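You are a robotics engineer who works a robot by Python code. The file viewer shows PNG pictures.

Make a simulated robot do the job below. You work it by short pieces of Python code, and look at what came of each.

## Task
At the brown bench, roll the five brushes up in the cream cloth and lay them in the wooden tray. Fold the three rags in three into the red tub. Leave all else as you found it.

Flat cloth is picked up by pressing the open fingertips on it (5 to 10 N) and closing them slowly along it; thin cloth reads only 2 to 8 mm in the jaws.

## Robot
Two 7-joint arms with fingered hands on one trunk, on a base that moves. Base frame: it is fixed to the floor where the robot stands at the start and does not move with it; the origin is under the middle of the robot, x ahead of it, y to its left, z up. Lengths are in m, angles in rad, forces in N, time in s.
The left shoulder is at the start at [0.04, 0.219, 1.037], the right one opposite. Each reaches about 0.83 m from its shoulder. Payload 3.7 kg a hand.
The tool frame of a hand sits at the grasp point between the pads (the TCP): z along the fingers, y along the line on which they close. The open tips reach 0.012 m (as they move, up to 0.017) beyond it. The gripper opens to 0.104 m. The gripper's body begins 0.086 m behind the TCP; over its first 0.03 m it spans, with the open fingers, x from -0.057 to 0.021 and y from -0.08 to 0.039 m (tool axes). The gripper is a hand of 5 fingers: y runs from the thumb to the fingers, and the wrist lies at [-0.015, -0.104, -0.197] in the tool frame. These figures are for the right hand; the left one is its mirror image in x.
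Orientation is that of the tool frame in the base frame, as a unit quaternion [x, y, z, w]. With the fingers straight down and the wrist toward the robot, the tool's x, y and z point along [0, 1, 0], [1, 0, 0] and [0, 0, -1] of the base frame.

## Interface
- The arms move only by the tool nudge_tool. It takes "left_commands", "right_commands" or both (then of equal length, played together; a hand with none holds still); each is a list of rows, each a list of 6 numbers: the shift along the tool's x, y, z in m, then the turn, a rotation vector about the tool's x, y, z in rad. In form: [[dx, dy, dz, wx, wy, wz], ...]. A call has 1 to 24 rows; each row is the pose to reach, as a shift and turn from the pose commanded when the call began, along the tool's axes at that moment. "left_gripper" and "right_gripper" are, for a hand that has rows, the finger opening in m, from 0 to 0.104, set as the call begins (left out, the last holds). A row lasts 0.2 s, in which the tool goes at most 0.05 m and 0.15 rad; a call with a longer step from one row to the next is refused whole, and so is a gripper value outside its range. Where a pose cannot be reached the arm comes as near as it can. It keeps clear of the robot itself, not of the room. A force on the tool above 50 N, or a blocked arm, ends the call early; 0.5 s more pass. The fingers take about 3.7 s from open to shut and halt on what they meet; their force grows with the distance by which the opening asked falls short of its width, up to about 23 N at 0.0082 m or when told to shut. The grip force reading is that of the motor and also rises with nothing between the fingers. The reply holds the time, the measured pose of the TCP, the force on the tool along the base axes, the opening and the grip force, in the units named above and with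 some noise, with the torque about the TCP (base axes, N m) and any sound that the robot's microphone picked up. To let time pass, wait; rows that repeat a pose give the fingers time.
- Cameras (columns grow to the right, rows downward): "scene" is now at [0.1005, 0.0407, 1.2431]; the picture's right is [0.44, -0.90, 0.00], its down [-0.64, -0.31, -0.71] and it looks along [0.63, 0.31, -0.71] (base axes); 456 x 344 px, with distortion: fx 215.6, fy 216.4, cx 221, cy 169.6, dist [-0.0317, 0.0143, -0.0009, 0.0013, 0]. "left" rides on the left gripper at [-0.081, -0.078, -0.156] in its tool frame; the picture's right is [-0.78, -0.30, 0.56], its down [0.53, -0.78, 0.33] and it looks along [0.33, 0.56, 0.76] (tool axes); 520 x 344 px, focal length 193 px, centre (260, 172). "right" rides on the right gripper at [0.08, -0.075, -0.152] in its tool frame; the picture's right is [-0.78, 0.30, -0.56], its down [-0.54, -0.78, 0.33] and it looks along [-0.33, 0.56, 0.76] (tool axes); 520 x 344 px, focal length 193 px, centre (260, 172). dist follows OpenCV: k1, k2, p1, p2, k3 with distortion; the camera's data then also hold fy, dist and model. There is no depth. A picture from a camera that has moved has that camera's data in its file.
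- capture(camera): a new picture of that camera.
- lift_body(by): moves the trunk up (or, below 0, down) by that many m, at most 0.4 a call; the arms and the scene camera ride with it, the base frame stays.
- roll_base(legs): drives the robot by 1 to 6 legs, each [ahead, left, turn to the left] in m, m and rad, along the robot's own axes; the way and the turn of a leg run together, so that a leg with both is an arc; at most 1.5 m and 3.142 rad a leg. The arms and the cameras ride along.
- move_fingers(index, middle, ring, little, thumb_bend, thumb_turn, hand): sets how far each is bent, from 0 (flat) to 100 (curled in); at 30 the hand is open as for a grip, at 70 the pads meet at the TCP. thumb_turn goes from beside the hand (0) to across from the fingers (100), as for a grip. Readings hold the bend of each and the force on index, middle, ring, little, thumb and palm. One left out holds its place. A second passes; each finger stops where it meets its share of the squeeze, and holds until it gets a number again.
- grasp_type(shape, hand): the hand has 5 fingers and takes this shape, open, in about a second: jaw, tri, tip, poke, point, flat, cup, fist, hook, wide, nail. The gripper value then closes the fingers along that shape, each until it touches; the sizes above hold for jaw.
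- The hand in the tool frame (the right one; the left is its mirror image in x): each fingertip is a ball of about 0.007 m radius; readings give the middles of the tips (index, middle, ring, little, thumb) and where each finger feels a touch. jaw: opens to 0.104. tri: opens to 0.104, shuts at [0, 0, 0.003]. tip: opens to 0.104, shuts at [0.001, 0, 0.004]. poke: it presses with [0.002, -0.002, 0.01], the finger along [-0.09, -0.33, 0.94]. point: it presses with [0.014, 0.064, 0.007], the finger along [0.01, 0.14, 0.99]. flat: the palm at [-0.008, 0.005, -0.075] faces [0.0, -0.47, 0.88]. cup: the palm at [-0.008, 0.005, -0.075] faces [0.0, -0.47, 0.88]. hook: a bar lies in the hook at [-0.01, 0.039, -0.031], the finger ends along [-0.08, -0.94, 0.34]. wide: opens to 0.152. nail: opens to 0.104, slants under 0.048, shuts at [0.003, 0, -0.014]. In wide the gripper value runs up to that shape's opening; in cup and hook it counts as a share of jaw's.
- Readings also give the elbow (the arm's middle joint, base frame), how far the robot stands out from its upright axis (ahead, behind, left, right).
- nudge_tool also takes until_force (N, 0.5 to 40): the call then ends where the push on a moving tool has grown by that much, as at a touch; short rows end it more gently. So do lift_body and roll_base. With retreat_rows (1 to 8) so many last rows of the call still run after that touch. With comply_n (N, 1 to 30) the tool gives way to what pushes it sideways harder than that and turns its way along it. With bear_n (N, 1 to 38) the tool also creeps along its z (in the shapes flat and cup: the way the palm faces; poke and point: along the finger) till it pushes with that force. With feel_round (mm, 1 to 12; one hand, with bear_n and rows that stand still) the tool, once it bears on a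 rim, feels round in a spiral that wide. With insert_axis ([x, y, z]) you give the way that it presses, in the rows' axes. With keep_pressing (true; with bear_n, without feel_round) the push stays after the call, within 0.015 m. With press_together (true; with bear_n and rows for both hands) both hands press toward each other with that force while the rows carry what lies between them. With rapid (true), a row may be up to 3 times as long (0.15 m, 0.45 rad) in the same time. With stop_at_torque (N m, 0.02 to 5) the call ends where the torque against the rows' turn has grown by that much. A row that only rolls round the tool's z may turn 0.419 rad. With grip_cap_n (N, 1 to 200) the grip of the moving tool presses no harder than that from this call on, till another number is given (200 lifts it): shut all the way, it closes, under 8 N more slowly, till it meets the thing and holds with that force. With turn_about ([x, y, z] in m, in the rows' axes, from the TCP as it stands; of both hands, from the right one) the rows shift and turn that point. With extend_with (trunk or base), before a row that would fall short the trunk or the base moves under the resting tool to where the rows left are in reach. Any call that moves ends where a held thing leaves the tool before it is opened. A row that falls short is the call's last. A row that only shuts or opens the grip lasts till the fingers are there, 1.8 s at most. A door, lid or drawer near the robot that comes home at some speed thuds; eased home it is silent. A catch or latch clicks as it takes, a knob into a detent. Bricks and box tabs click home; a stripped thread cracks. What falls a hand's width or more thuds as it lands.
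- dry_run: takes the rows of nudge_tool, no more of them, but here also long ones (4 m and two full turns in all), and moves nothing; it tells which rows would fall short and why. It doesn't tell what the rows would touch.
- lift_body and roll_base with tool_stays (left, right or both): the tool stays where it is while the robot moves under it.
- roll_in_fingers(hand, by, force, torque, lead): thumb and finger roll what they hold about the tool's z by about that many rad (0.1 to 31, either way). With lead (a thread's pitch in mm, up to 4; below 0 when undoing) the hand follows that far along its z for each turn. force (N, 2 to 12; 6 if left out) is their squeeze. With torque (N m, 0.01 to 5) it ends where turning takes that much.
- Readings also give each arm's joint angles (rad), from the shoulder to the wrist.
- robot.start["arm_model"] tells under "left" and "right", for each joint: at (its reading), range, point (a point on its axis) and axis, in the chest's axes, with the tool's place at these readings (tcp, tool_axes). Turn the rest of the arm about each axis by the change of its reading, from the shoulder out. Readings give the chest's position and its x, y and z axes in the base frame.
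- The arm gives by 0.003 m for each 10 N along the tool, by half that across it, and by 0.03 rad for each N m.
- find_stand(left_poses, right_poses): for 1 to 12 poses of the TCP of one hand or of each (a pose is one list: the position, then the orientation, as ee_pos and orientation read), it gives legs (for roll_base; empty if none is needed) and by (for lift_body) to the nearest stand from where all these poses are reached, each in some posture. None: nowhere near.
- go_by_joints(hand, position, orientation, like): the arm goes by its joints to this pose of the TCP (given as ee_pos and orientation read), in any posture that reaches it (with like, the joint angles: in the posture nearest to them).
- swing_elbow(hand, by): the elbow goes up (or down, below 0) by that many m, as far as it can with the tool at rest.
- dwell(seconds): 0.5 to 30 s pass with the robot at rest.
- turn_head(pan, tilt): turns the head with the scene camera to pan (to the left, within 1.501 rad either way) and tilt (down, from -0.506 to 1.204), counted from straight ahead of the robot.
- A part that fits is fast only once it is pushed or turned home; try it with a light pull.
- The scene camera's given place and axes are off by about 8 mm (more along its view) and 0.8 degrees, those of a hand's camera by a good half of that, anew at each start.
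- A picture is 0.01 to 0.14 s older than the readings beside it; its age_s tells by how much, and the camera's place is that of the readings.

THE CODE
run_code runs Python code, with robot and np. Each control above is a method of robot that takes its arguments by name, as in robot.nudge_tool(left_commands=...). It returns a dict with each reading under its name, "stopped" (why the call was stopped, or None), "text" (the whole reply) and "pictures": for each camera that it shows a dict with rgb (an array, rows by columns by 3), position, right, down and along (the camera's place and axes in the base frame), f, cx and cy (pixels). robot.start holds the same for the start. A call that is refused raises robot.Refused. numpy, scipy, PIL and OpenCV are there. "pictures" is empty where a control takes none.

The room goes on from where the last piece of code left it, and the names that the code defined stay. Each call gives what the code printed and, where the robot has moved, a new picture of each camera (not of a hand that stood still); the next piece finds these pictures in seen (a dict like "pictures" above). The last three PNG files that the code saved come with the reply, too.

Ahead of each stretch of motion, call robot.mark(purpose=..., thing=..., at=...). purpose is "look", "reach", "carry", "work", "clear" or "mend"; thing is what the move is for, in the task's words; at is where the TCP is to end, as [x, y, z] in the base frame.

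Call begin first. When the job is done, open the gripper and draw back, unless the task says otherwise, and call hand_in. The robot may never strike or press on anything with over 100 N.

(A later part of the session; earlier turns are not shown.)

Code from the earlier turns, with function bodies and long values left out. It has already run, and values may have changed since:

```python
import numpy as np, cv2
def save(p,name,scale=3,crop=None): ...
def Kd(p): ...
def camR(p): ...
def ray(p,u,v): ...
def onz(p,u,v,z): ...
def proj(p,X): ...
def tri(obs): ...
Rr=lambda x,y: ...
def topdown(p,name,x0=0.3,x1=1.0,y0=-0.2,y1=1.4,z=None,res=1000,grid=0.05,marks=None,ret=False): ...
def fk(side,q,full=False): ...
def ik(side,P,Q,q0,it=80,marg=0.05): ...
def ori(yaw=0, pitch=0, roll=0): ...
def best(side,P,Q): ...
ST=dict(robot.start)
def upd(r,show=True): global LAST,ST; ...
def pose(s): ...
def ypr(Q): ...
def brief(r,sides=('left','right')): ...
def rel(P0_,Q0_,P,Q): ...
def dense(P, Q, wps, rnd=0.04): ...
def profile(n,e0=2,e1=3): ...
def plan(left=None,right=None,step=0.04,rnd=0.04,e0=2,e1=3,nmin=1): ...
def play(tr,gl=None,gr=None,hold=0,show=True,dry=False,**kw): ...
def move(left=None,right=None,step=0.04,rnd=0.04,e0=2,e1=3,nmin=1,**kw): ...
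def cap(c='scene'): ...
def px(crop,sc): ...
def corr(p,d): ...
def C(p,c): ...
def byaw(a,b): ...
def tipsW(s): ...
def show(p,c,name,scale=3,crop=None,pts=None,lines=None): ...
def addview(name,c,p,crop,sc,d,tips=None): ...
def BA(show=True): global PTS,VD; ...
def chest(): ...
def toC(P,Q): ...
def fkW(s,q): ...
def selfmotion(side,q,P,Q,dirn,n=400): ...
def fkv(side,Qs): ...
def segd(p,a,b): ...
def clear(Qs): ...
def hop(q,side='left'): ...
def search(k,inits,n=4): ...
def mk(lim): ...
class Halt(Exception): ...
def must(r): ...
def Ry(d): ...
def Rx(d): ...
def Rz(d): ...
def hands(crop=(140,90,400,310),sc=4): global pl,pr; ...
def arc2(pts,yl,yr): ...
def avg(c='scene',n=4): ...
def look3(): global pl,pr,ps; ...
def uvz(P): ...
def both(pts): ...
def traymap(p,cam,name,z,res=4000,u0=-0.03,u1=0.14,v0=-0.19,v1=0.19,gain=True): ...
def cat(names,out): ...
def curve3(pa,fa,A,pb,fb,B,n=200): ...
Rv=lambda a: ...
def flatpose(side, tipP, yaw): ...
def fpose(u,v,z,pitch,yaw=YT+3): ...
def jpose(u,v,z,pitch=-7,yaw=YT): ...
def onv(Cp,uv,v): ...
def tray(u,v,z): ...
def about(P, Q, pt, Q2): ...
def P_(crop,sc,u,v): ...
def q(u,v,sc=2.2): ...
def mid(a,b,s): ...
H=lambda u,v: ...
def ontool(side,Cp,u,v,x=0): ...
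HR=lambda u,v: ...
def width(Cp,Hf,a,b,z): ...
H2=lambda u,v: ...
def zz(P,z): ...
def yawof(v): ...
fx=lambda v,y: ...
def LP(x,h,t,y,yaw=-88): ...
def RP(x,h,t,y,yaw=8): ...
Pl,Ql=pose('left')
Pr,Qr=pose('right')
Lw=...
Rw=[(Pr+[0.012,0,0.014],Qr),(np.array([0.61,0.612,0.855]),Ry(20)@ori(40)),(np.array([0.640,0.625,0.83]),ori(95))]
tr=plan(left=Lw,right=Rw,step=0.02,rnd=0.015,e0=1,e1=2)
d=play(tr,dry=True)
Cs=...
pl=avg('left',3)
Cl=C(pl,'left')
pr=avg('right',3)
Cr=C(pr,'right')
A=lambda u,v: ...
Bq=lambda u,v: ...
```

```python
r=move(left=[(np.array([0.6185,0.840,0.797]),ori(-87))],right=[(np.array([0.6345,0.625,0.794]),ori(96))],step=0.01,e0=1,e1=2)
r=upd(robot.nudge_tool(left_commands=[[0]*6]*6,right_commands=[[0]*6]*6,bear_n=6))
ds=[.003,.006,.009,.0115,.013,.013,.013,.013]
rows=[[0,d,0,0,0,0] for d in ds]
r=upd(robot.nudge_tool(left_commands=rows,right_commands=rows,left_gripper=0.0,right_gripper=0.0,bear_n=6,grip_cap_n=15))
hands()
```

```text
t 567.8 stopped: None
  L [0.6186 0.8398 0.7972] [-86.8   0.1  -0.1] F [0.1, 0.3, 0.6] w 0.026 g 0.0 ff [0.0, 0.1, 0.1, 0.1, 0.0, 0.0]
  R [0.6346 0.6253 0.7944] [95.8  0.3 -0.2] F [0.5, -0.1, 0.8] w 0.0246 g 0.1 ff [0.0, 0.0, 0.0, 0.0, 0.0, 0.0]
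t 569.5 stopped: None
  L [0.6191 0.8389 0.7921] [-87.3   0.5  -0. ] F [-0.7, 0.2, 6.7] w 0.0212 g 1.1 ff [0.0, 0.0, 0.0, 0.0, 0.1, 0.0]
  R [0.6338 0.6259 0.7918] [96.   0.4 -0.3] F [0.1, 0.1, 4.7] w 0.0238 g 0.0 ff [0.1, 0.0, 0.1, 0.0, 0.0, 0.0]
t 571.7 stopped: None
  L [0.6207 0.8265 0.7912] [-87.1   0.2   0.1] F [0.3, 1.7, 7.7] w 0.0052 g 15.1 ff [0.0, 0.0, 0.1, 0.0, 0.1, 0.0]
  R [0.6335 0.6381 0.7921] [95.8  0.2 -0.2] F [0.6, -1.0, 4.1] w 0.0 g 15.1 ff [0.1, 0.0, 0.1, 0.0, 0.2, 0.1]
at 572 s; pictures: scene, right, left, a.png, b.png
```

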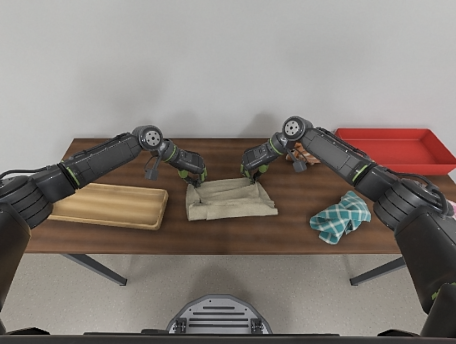

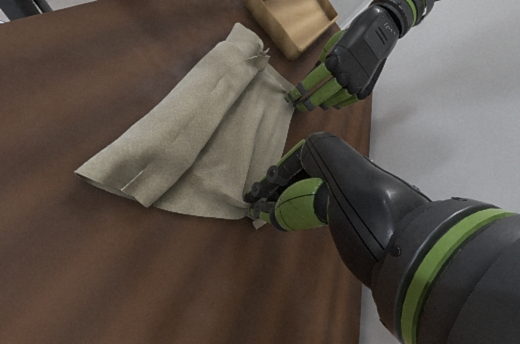

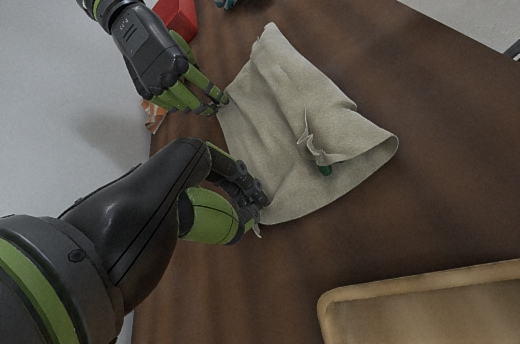

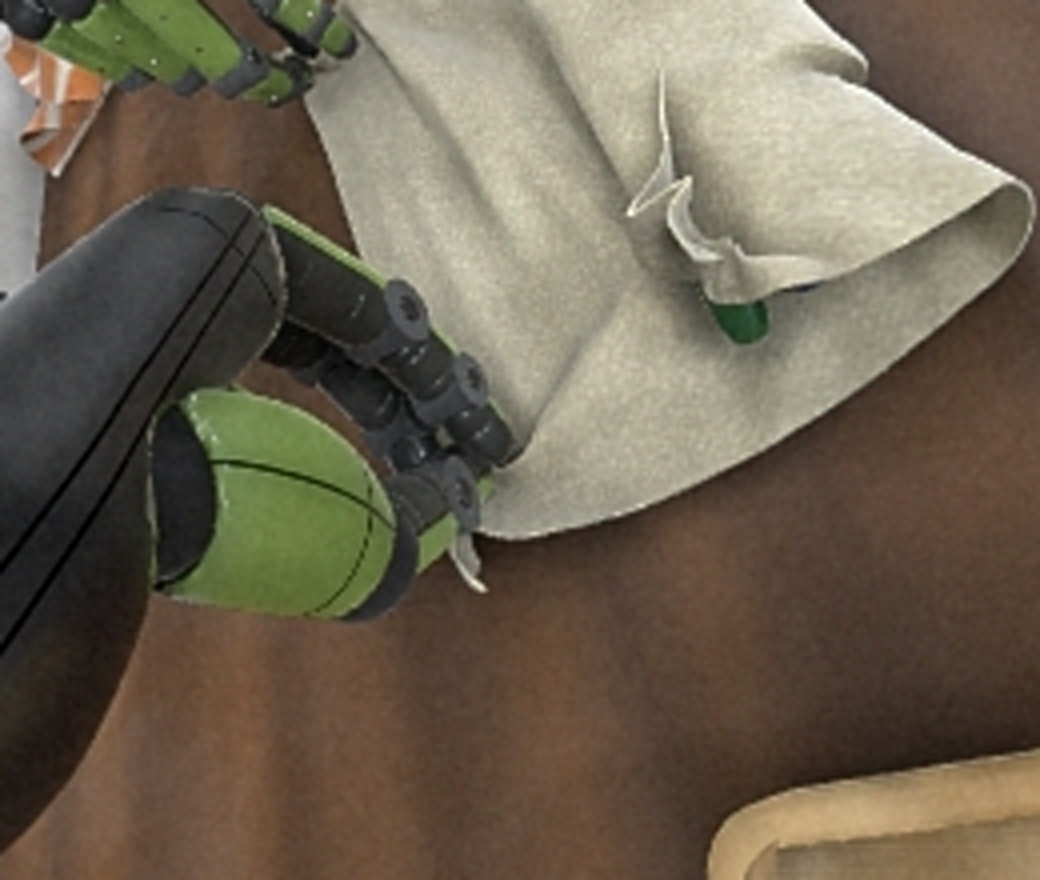

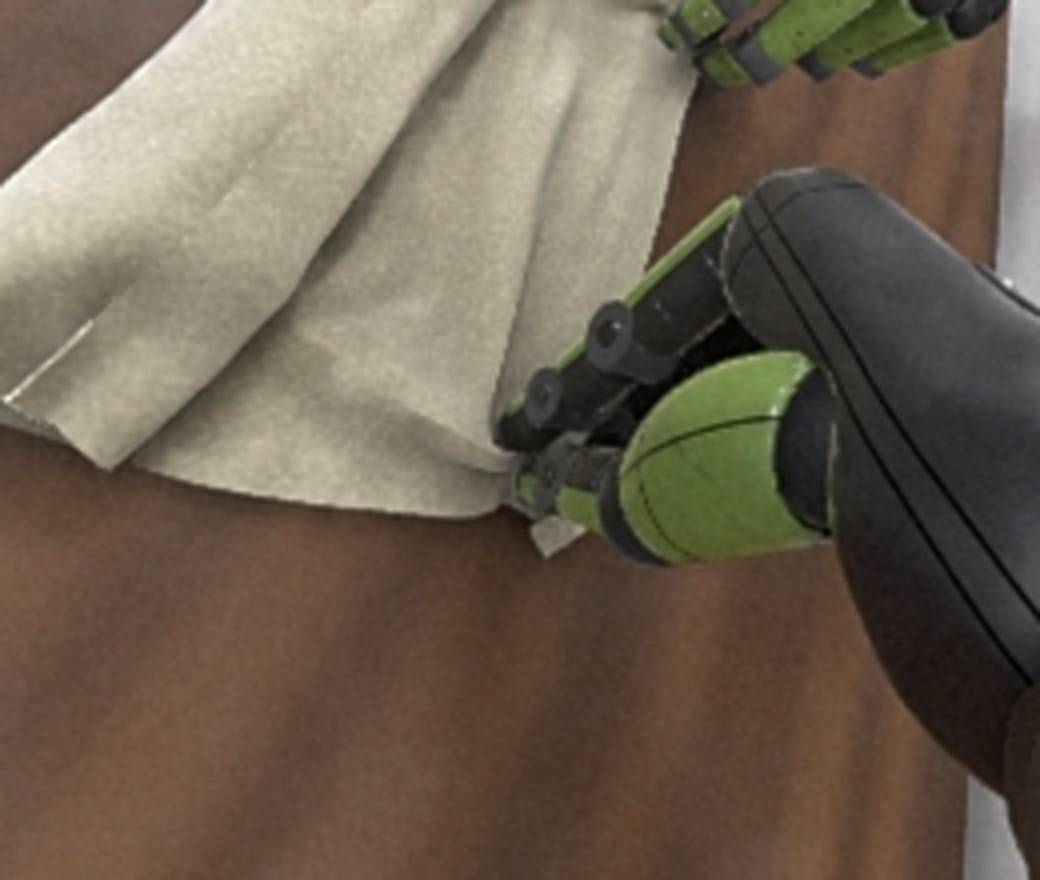

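```python
Lp=[LP(0.617,26,-5,0.827,-87),LP(0.602,52,-15,0.826,-87),LP(0.556,74,-28,0.824,-86),LP(0.519,64,-38,0.822,-86),LP(0.500,46,-45,0.820,-86),LP(0.491,33,-48,0.819,-86)]
Rp=[RP(0.630,28,-5,0.637,96),RP(0.612,58,-15,0.636,95),RP(0.561,83,-28,0.633,94),RP(0.515,68,-38,0.630,94),RP(0.495,44,-45,0.628,94),RP(0.490,27,-48,0.627,94)]
d=play(plan(left=Lp,right=Rp,step=0.02,rnd=0.01),dry=True)
if 'every row' in d['text']:
    robot.mark(purpose='work',thing='cream cloth',at=Lp[-1][0].tolist())
    r=move(left=Lp[:4],right=Rp[:4],step=0.012,rnd=0.014,e0=2,e1=1)
    p=avg('scene',4);show(p,'scene','s.png',scale=8,crop=(165,160,305,260))
    hands(crop=(100,70,400,310),sc=3.6)
```

```text
16 rows; dry: every row is in reach
left fingertips at the last pose, as now bent (base frame): [[0.484, 0.811, 0.807], [0.495, 0.816, 0.822], [0.455, 0.824, 0.877], [0.459, 0.827, 0.889], [0.486, 0.818, 0.816]]
right fingertips at the last pose, as now bent (base frame): [[0.482, 0.627, 0.796], [0.497, 0.628, 0.814], [0.456, 0.621, 0.866], [0.46, 0.622, 0.879], [0.49, 0.62, 0.804]]
t 572.9 stopped: stopped in row 4 (left hand): the held thing left the tool; the commanded pose is now the measured one
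  L [0.6124 0.8267 0.8142] [-87.1   0.3   6.8] F [0.4, 0.2, 0.4] w 0.0 g 4.9 ff [0.1, 0.0, 0.0, 0.1, 0.1, 0.0]
  R [0.625  0.6369 0.8145] [95.9 -0.9 -7.1] F [0.6, -0.3, 0.8] w 0.0 g 14.8 ff [0.0, 0.0, 0.0, 0.0, 0.0, 0.0]
at 573 s; pictures: scene, right, left, s.png, a.png, b.png
```

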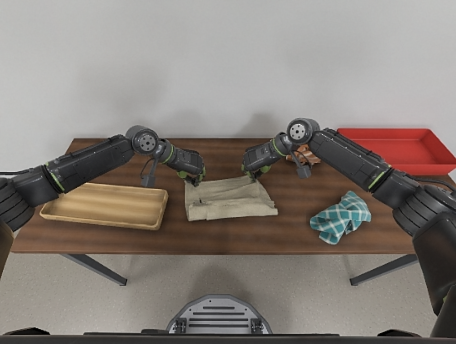

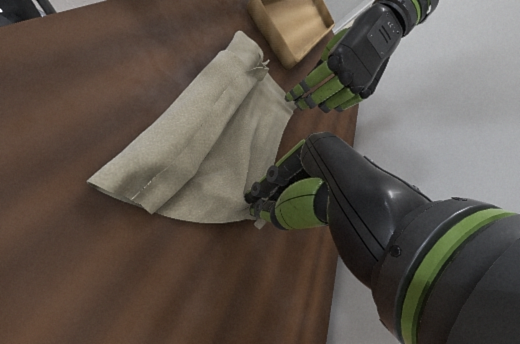

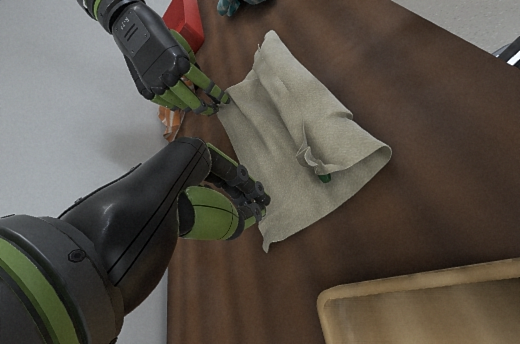

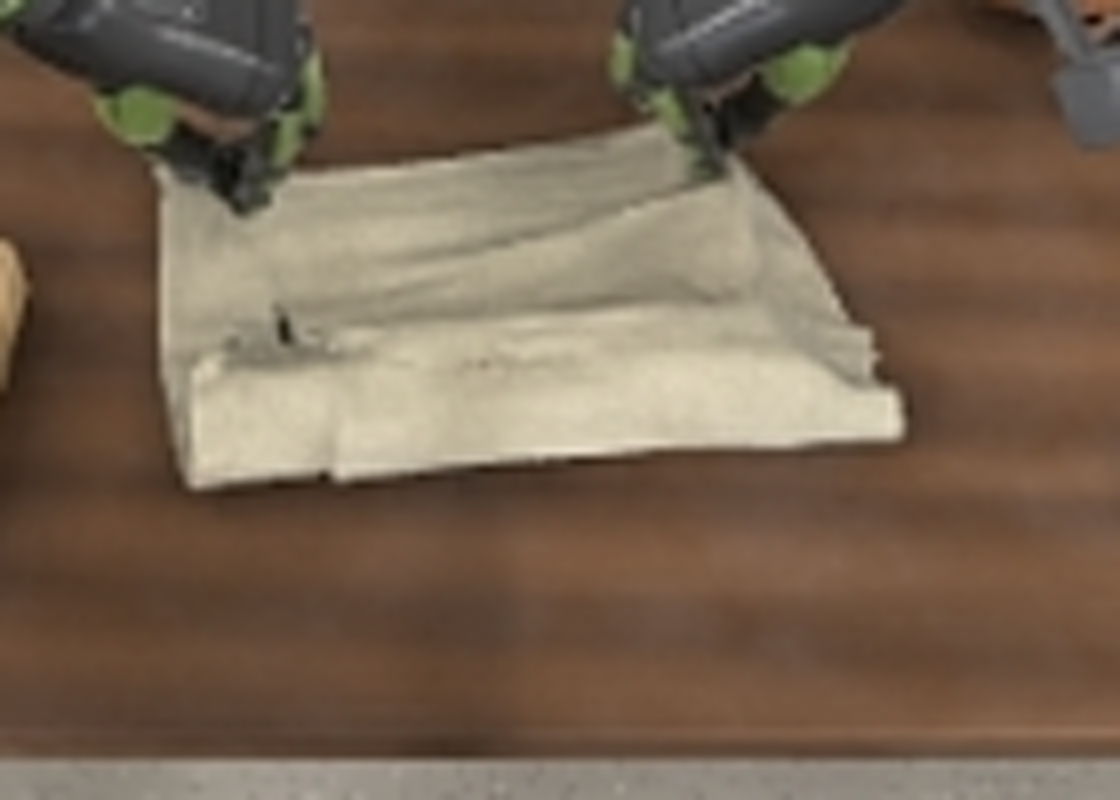

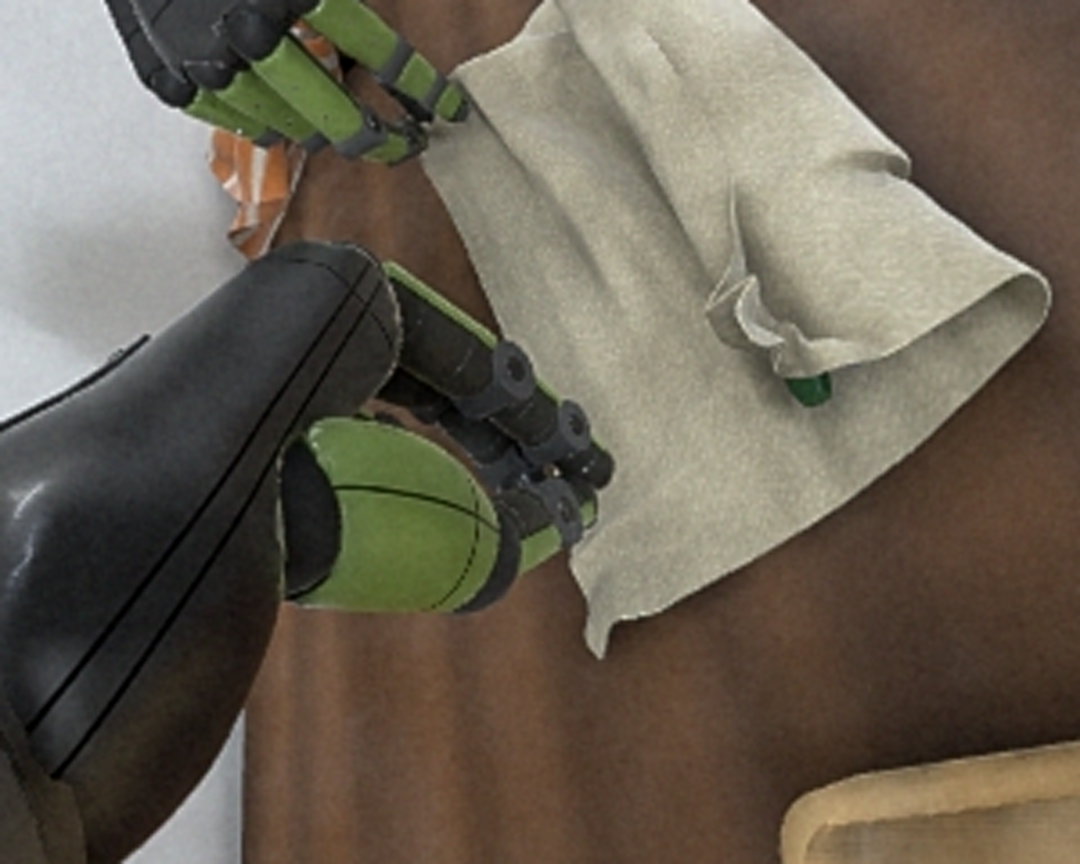

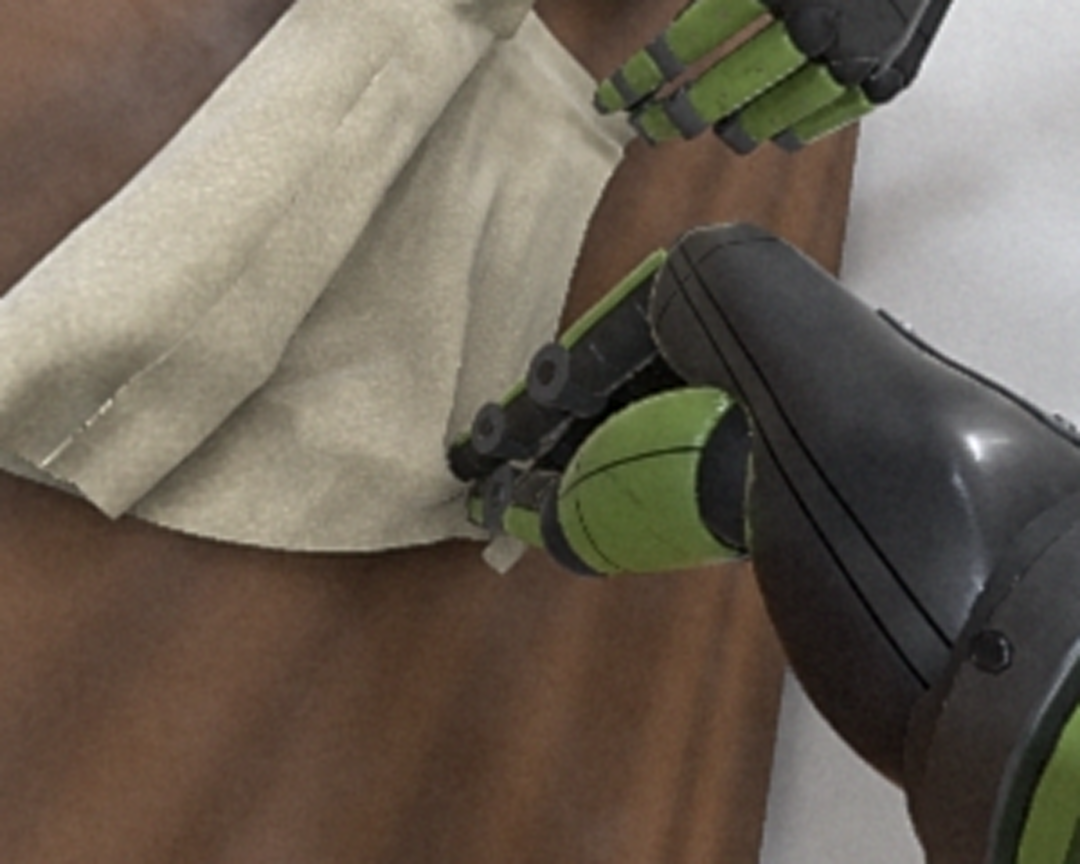

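```python
pl=avg('left',3);Cl=C(pl,'left')
A=lambda u,v:(100+u/3.6-.5,70+v/3.6-.5)
c=onz(Cl,*A(601,658),0.785);h1=onz(Cl,*A(495,325),0.785);h2=onz(Cl,*A(570,560),0.785);s1=onz(Cl,*A(660,612),0.783);s2=onz(Cl,*A(760,560),0.783)
print(c,h1,h2,s1,s2)
```

```text
[0.6342 0.861  0.785 ] [0.6422 0.731  0.785 ] [0.636  0.8307 0.785 ] [0.6117 0.8562 0.783 ] [0.5781 0.8554 0.783 ]
at 573 s; pictures: none, as the robot has not moved
```

```python
robot.mark(purpose='mend',thing='cream cloth',at=[0.616,0.832,0.792])
r=move(left=[(np.array([0.616,0.8315,0.812]),ori(-87))],step=0.002,gl=0.028,nmin=4,hold=1,show=False)
r=move(left=[(np.array([0.616,0.8315,0.7955]),ori(-87))],step=0.008,e0=0,e1=1,show=False)
r=upd(robot.nudge_tool(left_commands=[[0]*6]*5,bear_n=5))
ds=[.003,.006,.009,.0115,.013,.0135,.0135,.0135,.0135,.0135]
r=upd(robot.nudge_tool(left_commands=[[0,d,0,0,0,0] for d in ds],left_gripper=0.0,bear_n=5,grip_cap_n=18))
r=upd(robot.nudge_tool(left_commands=[[0,0,-d,0,0,0] for d in (0.001,0.002,0.003,0.005,0.009,0.014,0.019)]))
hands()
```

```text
t 580.3 stopped: None
  L [0.6163 0.8309 0.7928] [-86.6   0.4   0.2] F [0.8, 0.0, 5.6] w 0.0298 g 0.2 ff [0.0, 0.1, 0.0, 0.1, 0.0, 0.0]
  R [0.6247 0.6368 0.8145] [95.9 -0.9 -7. ] F [0.6, -0.5, 0.7] w 0.0 g 14.7 ff [0.1, 0.0, 0.0, 0.1, 0.1, 0.1]
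t 582.8 stopped: None
  L [0.6166 0.8172 0.794 ] [-86.7   0.1   0.2] F [-0.3, 0.4, 4.2] w 0.0 g 18.3 ff [0.1, 0.0, 0.0, 0.1, 0.0, 0.0]
  R [0.6248 0.6367 0.8144] [95.9 -0.9 -7. ] F [0.3, -0.1, 0.8] w 0.0 g 15.1 ff [0.0, 0.1, 0.1, 0.1, 0.1, 0.0]
t 584.7 stopped: None
  L [0.6164 0.8188 0.8112] [-86.6  -0.1   0.1] F [0.1, -0.1, 0.4] w 0.0 g 17.4 ff [0.1, 0.0, 0.0, 0.0, 0.0, 0.0]
  R [0.6249 0.6367 0.8144] [95.9 -0.9 -7. ] F [0.6, -0.5, 0.6] w 0.0 g 14.9 ff [0.0, 0.0, 0.0, 0.0, 0.0, 0.0]
at 585 s; pictures: scene, left, a.png, b.png
```

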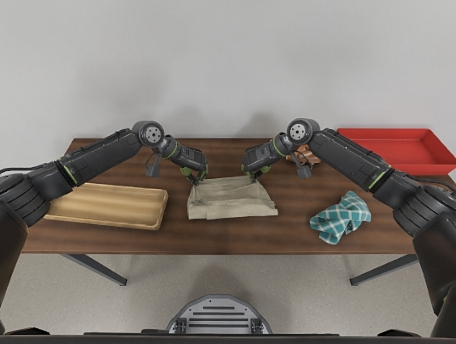

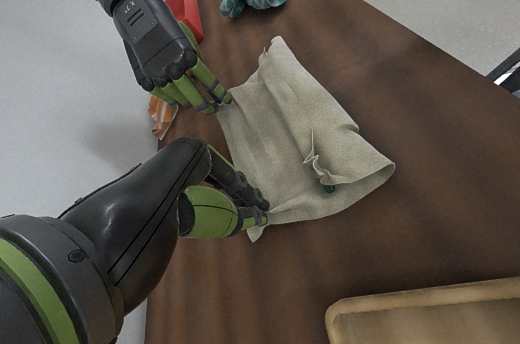

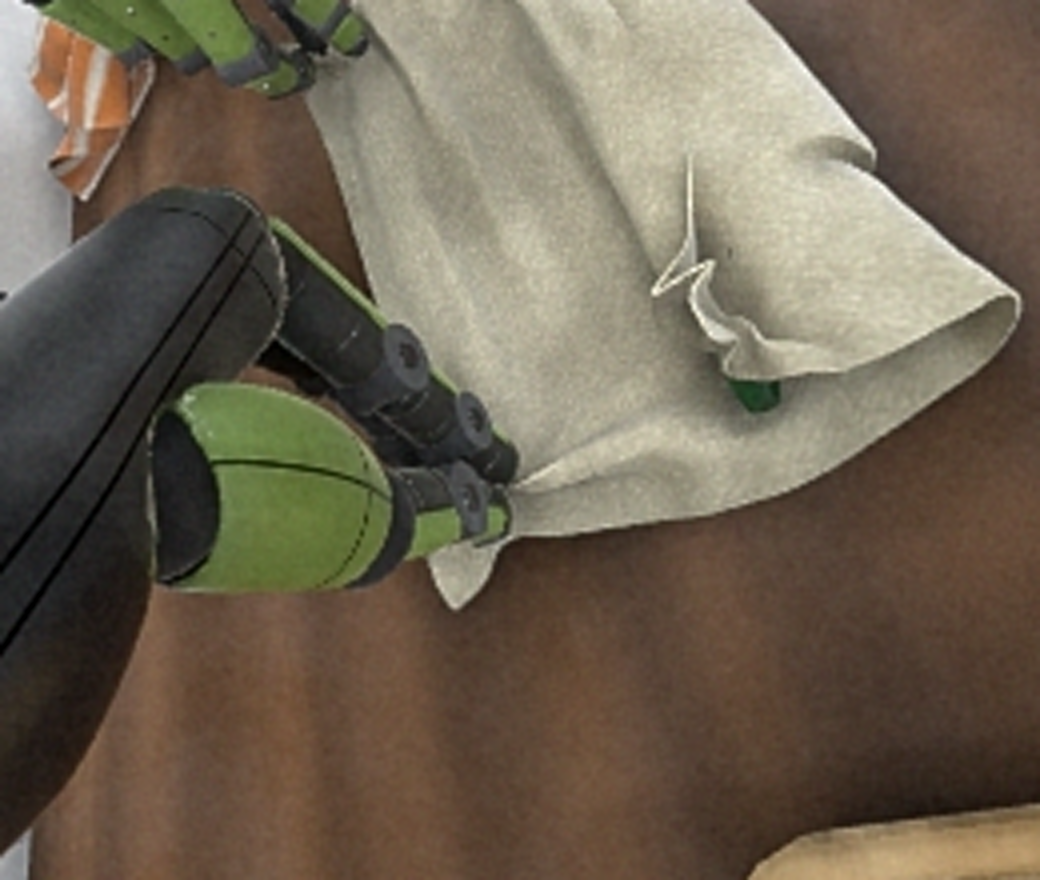

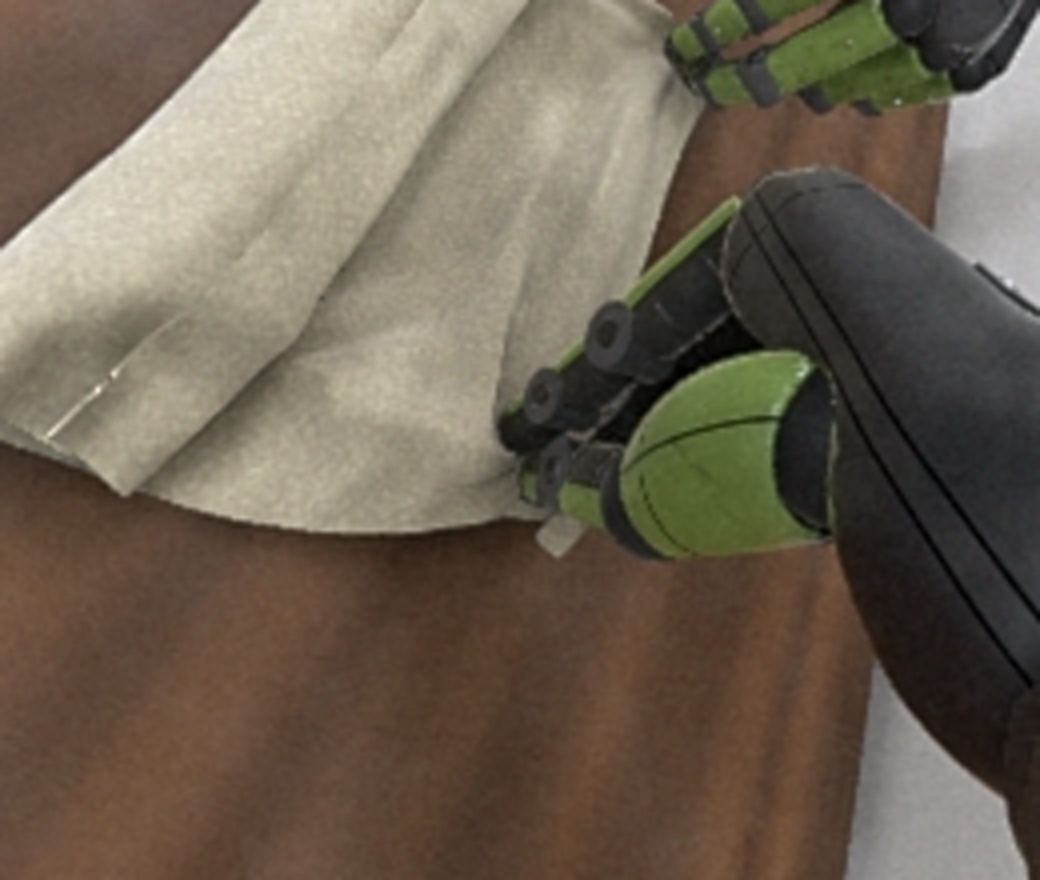

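```python
print(pose('left')[0],pose('right')[0],ST['time_s'])
Lp=[LP(0.600,51,-15,0.819,-87),LP(0.556,72,-28,0.818,-86),LP(0.520,62,-38,0.817,-86),LP(0.502,45,-45,0.816,-86),LP(0.492,33,-48,0.815,-86)]
Rp=[RP(0.612,58,-15,0.636,95),RP(0.561,83,-28,0.635,94),RP(0.515,68,-38,0.634,94),RP(0.495,44,-45,0.633,94),RP(0.490,27,-48,0.632,94)]
robot.mark(purpose='work',thing='cream cloth',at=Lp[-1][0].tolist())
r=move(left=Lp[:3],right=Rp[:3],step=0.012,rnd=0.014,e0=2,e1=1)
p=avg('scene',4);show(p,'scene','s.png',scale=8,crop=(165,160,305,260))
hands(crop=(100,70,400,310),sc=3.6)
```

```text
[0.6164 0.8188 0.8112] [0.6249 0.6367 0.8144] 584.7
t 590.2 stopped: None
  L [0.5179 0.8163 0.8478] [-84.9   3.2  38. ] F [0.6, -0.6, 0.6] w 0.0 g 18.1 ff [0.0, 0.0, 0.0, 0.1, 0.0, 0.0]
  R [0.5121 0.6332 0.85  ] [ 95.1  -3.2 -37.8] F [0.8, -0.7, 0.8] w 0.0 g 15.0 ff [0.0, 0.0, 0.1, 0.1, 0.1, 0.0]
at 592 s; pictures: scene, right, left, s.png, a.png, b.png
```

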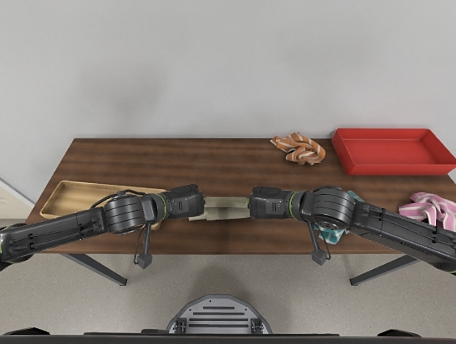

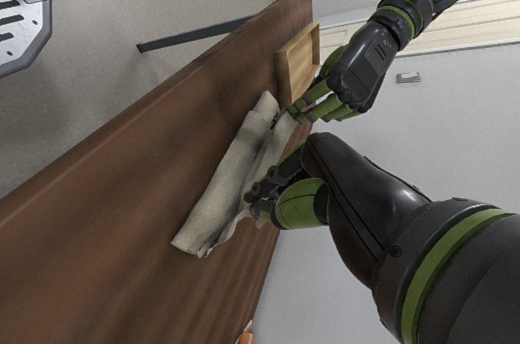

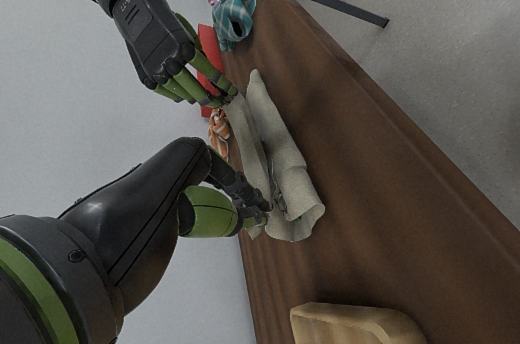

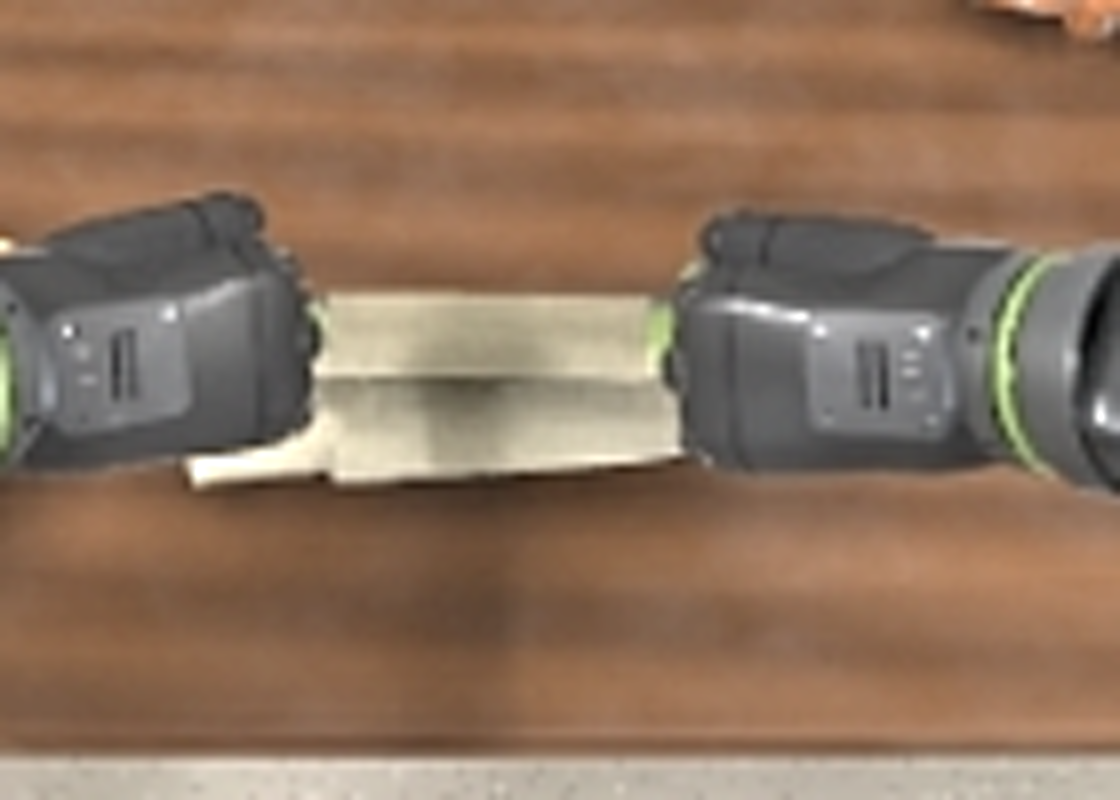

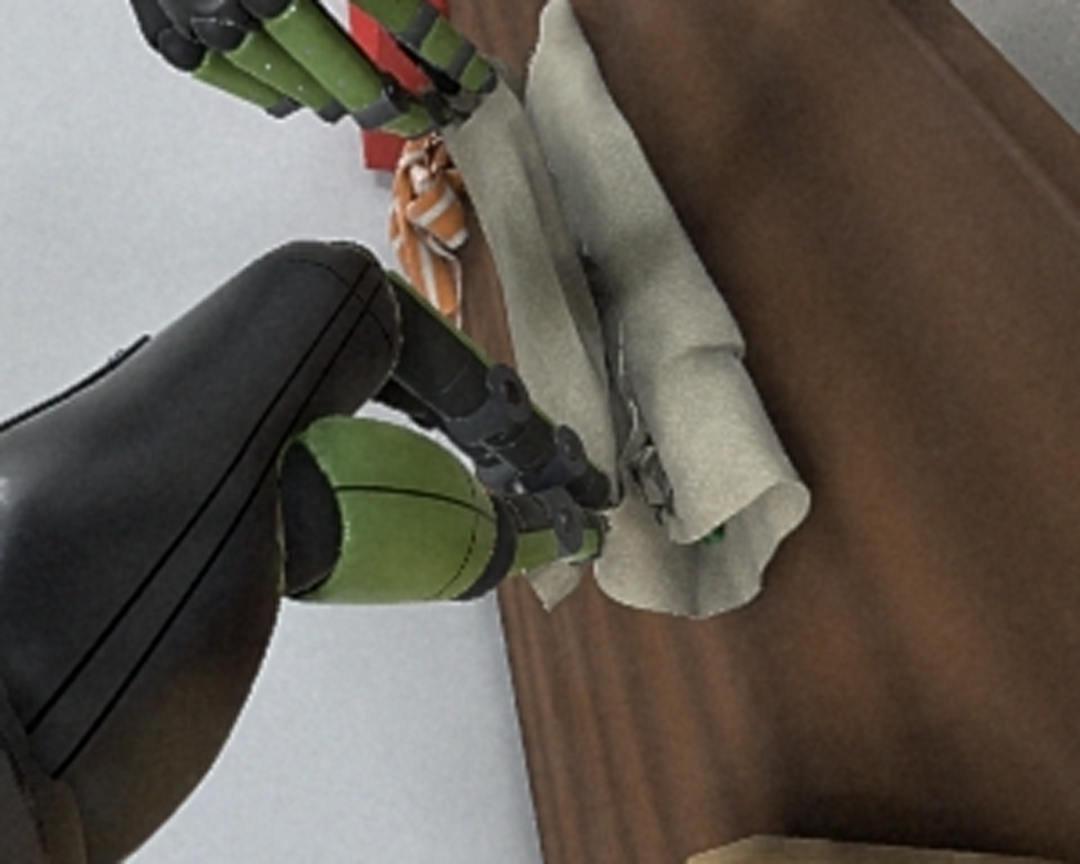

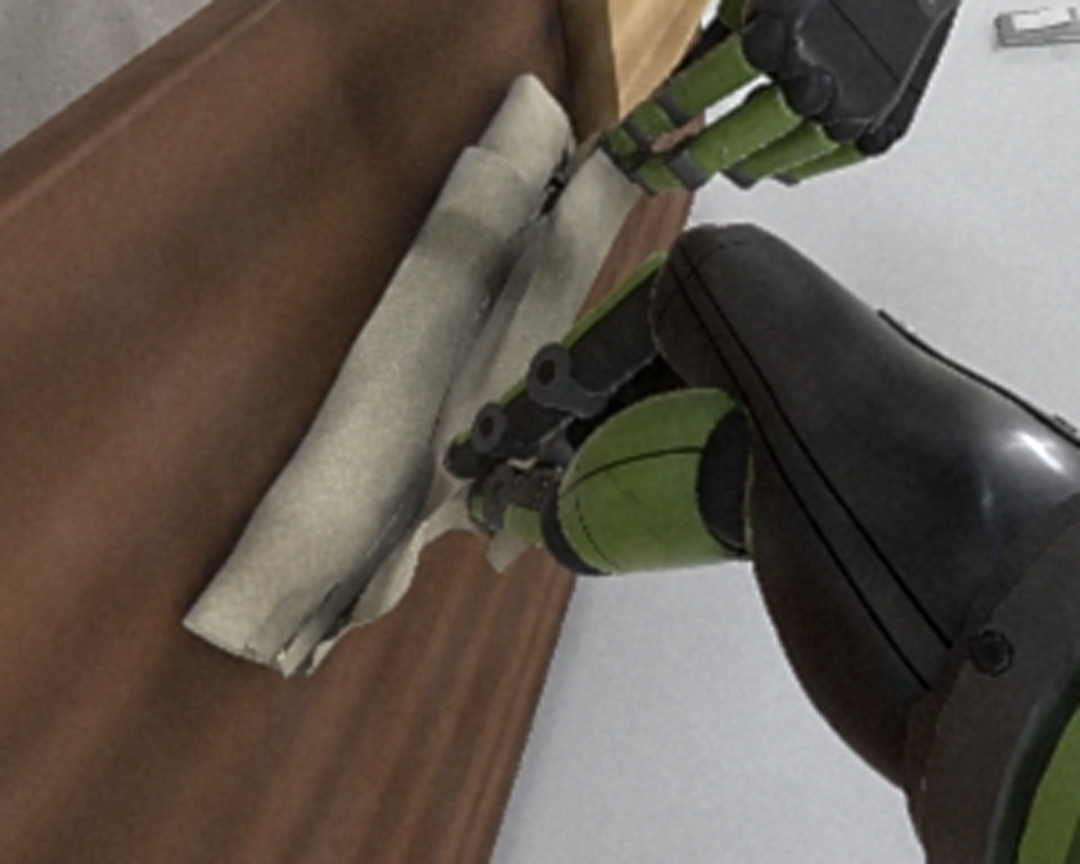

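```python
r=move(left=Lp[3:],right=Rp[3:],step=0.008,rnd=0.012,e0=1,e1=2)
p=avg('scene',4);show(p,'scene','s.png',scale=8,crop=(165,160,305,260))
hands(crop=(100,70,400,310),sc=3.6)
```

```text
t 598.0 stopped: None
  L [0.4883 0.8157 0.8172] [-84.    4.6  47.3] F [0.4, -0.9, 0.7] w 0.0 g 18.4 ff [0.1, 0.0, 0.0, 0.0, 0.0, 0.0]
  R [0.4868 0.6328 0.809 ] [ 96.1  -4.5 -47.9] F [1.6, -0.9, 1.0] w 0.0 g 14.9 ff [0.0, 0.1, 0.0, 0.1, 0.1, 0.0]
at 598 s; pictures: scene, right, left, s.png, a.png, b.png
```

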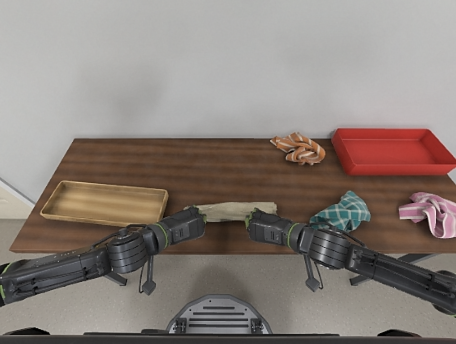

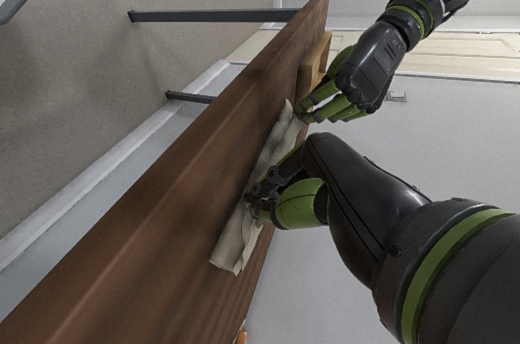

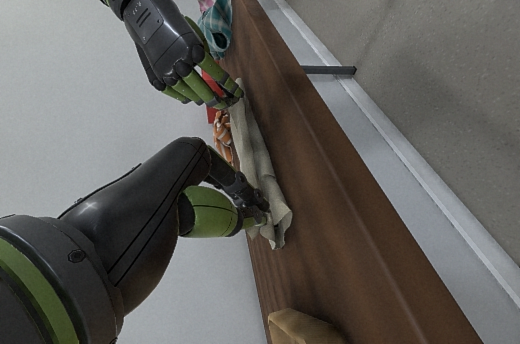

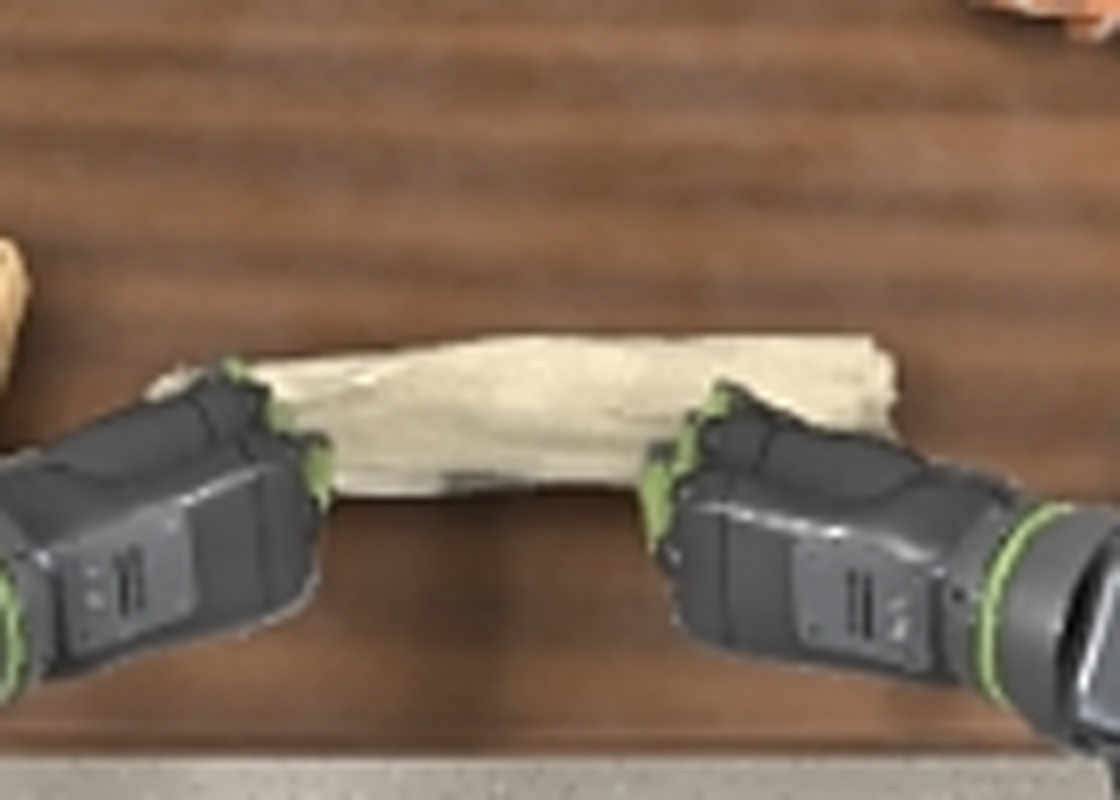

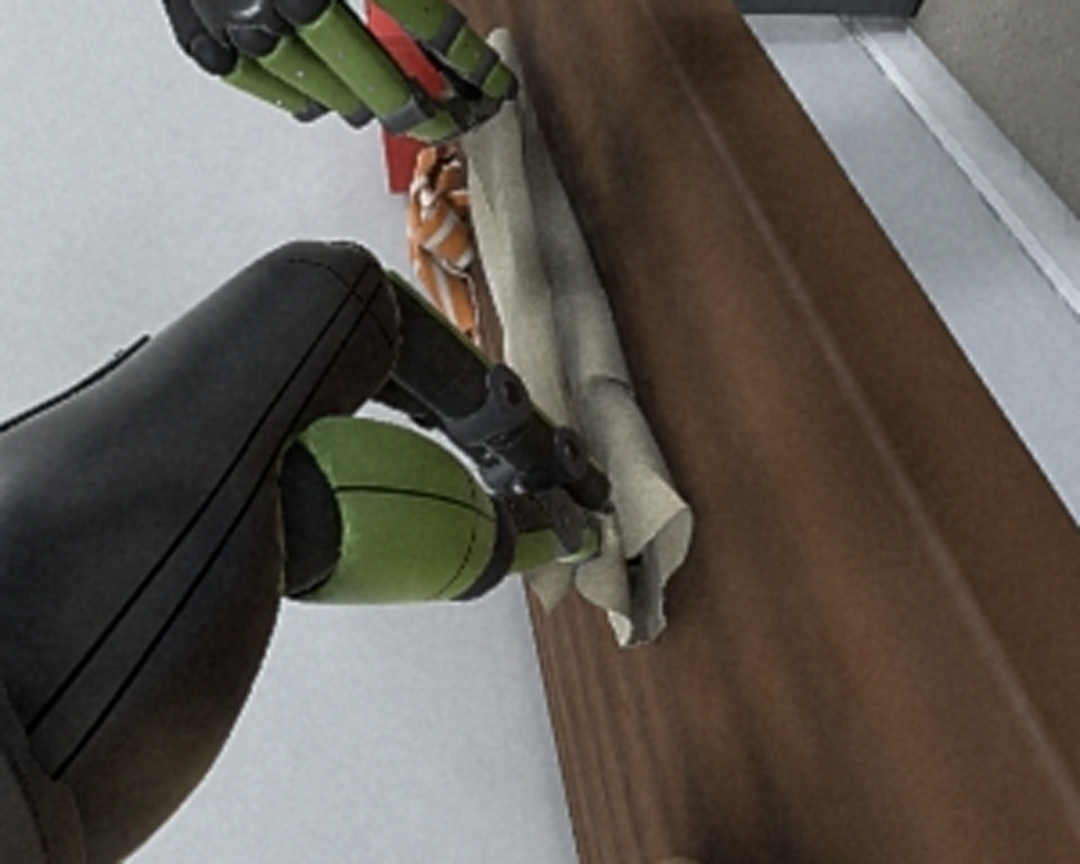

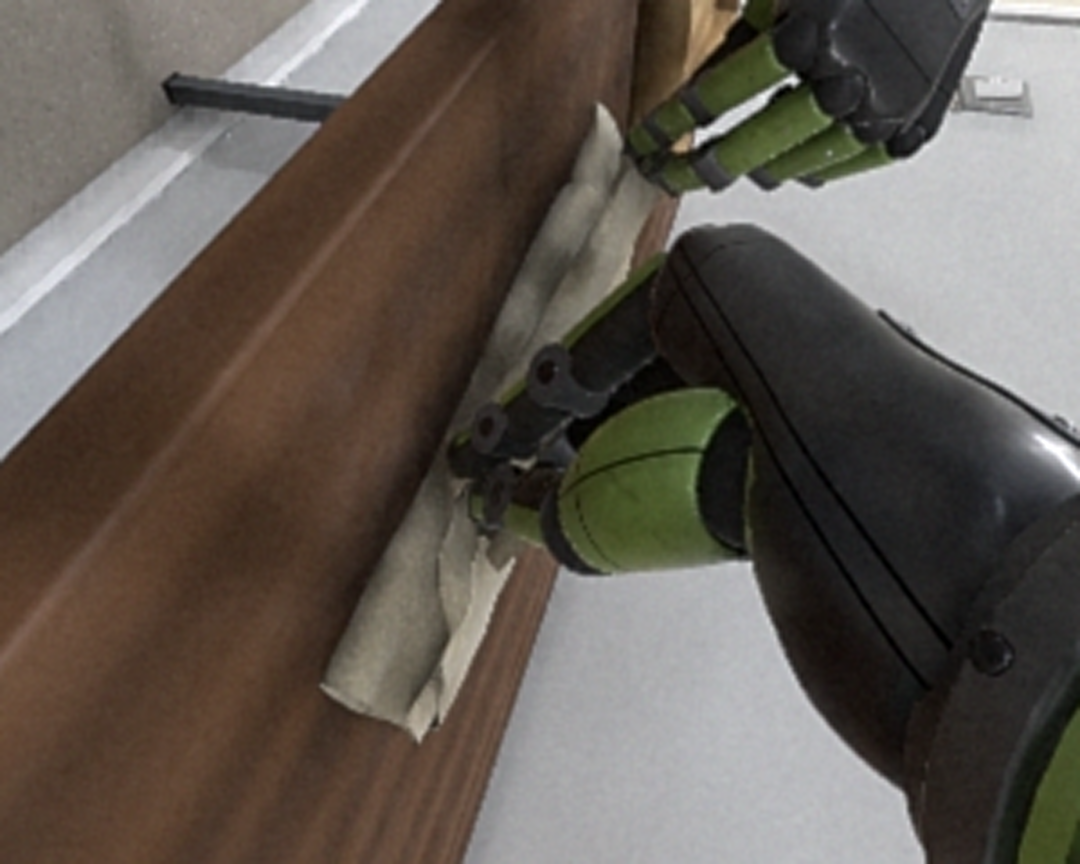

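```python
for t in (-62,-70,-78):
    Lq=[LP(0.483,27,t,0.815,-86)];Rq=[RP(0.484,23,t,0.633,94)]
    print(t);d=play(plan(left=Lq,right=Rq,step=0.004,e0=1,e1=1),dry=True)
print(ST['left_joint angles'],ST['right_joint angles'],ST['left_elbow'],ST['right_elbow'])
```

```text
-62
22 rows; dry: every row is in reach
left fingertips at the last pose, as now bent (base frame): [[0.48, 0.813, 0.803], [0.489, 0.812, 0.817], [0.433, 0.821, 0.863], [0.435, 0.823, 0.876], [0.485, 0.823, 0.809]]
right fingertips at the last pose, as now bent (base frame): [[0.48, 0.635, 0.792], [0.49, 0.634, 0.813], [0.435, 0.631, 0.856], [0.437, 0.63, 0.869], [0.484, 0.628, 0.802]]
-70
33 rows; dry: every row is in reach
left fingertips at the last pose, as now bent (base frame): [[0.481, 0.813, 0.802], [0.488, 0.812, 0.817], [0.426, 0.821, 0.856], [0.426, 0.823, 0.868], [0.485, 0.823, 0.809]]
right fingertips at the last pose, as now bent (base frame): [[0.481, 0.635, 0.792], [0.488, 0.634, 0.814], [0.428, 0.631, 0.848], [0.428, 0.63, 0.862], [0.484, 0.628, 0.802]]
-78
45 rows; dry: every row is in reach
left fingertips at the last pose, as now bent (base frame): [[0.482, 0.813, 0.802], [0.486, 0.812, 0.818], [0.42, 0.821, 0.847], [0.418, 0.823, 0.86], [0.485, 0.823, 0.809]]
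right fingertips at the last pose, as now bent (base frame): [[0.483, 0.635, 0.791], [0.486, 0.634, 0.814], [0.422, 0.631, 0.84], [0.42, 0.63, 0.853], [0.484, 0.628, 0.802]]
[0.408, 0.878, -1.243, 2.269, -0.075, -0.691, -0.147] [0.271, 0.988, -1.045, 2.265, 0.218, -0.583, -0.538] [0.2541, 1.199, 0.9829] [0.2179, 0.2729, 1.0012]
at 598 s; pictures: scene
```

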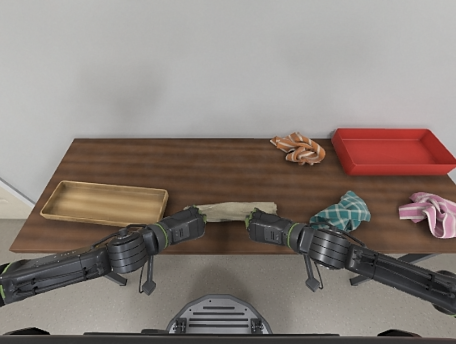

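```python
r=move(left=[LP(0.482,28,-72,0.815,-86)],right=[RP(0.483,25,-72,0.633,94)],step=0.02,e0=1,e1=1)
hands(crop=(100,70,400,310),sc=3.0);cat(['a.png','b.png'],'c.png')
ds=[0.002,0.005,0.008,0.010]
r=upd(robot.nudge_tool(left_commands=[[0,-d,-d*0.6,0,0,0] for d in ds],right_commands=[[0,-d,-d*0.6,0,0,0] for d in ds],left_gripper=0.026,right_gripper=0.026))
p=avg('scene',4);show(p,'scene','s.png',scale=8,crop=(165,160,305,260))
hands(crop=(100,70,400,310),sc=3.0);cat(['a.png','b.png'],'d.png')
import shutil
for n in ['c.png','d.png','s.png']:
    from PIL import Image
    im=Image.open(n);im.load();im.save('x_'+n)
```

```text
t 600.6 stopped: None
  L [0.4781 0.8149 0.812 ] [-76.6  12.8  72. ] F [0.0, -1.3, 0.7] w 0.0 g 18.6 ff [0.1, 0.1, 0.0, 0.0, 0.2, 0.0]
  R [0.4796 0.6336 0.8045] [102.3 -11.9 -71.7] F [1.4, -1.1, 1.0] w 0.0 g 15.2 ff [0.0, 0.0, 0.0, 0.1, 0.0, 0.0]
t 602.6 stopped: None
  L [0.4727 0.8248 0.812 ] [-77.2  12.3  72.1] F [-0.1, -1.2, 0.8] w 0.0256 g 0.0 ff [0.0, 0.0, 0.1, 0.0, 0.0, 0.0]
  R [0.4741 0.6236 0.8072] [102.3 -11.9 -71.7] F [1.3, -0.9, 0.9] w 0.0288 g 0.0 ff [0.0, 0.0, 0.1, 0.0, 0.0, 0.1]
at 603 s; pictures: scene, right, left, x_c.png, x_d.png, x_s.png
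```

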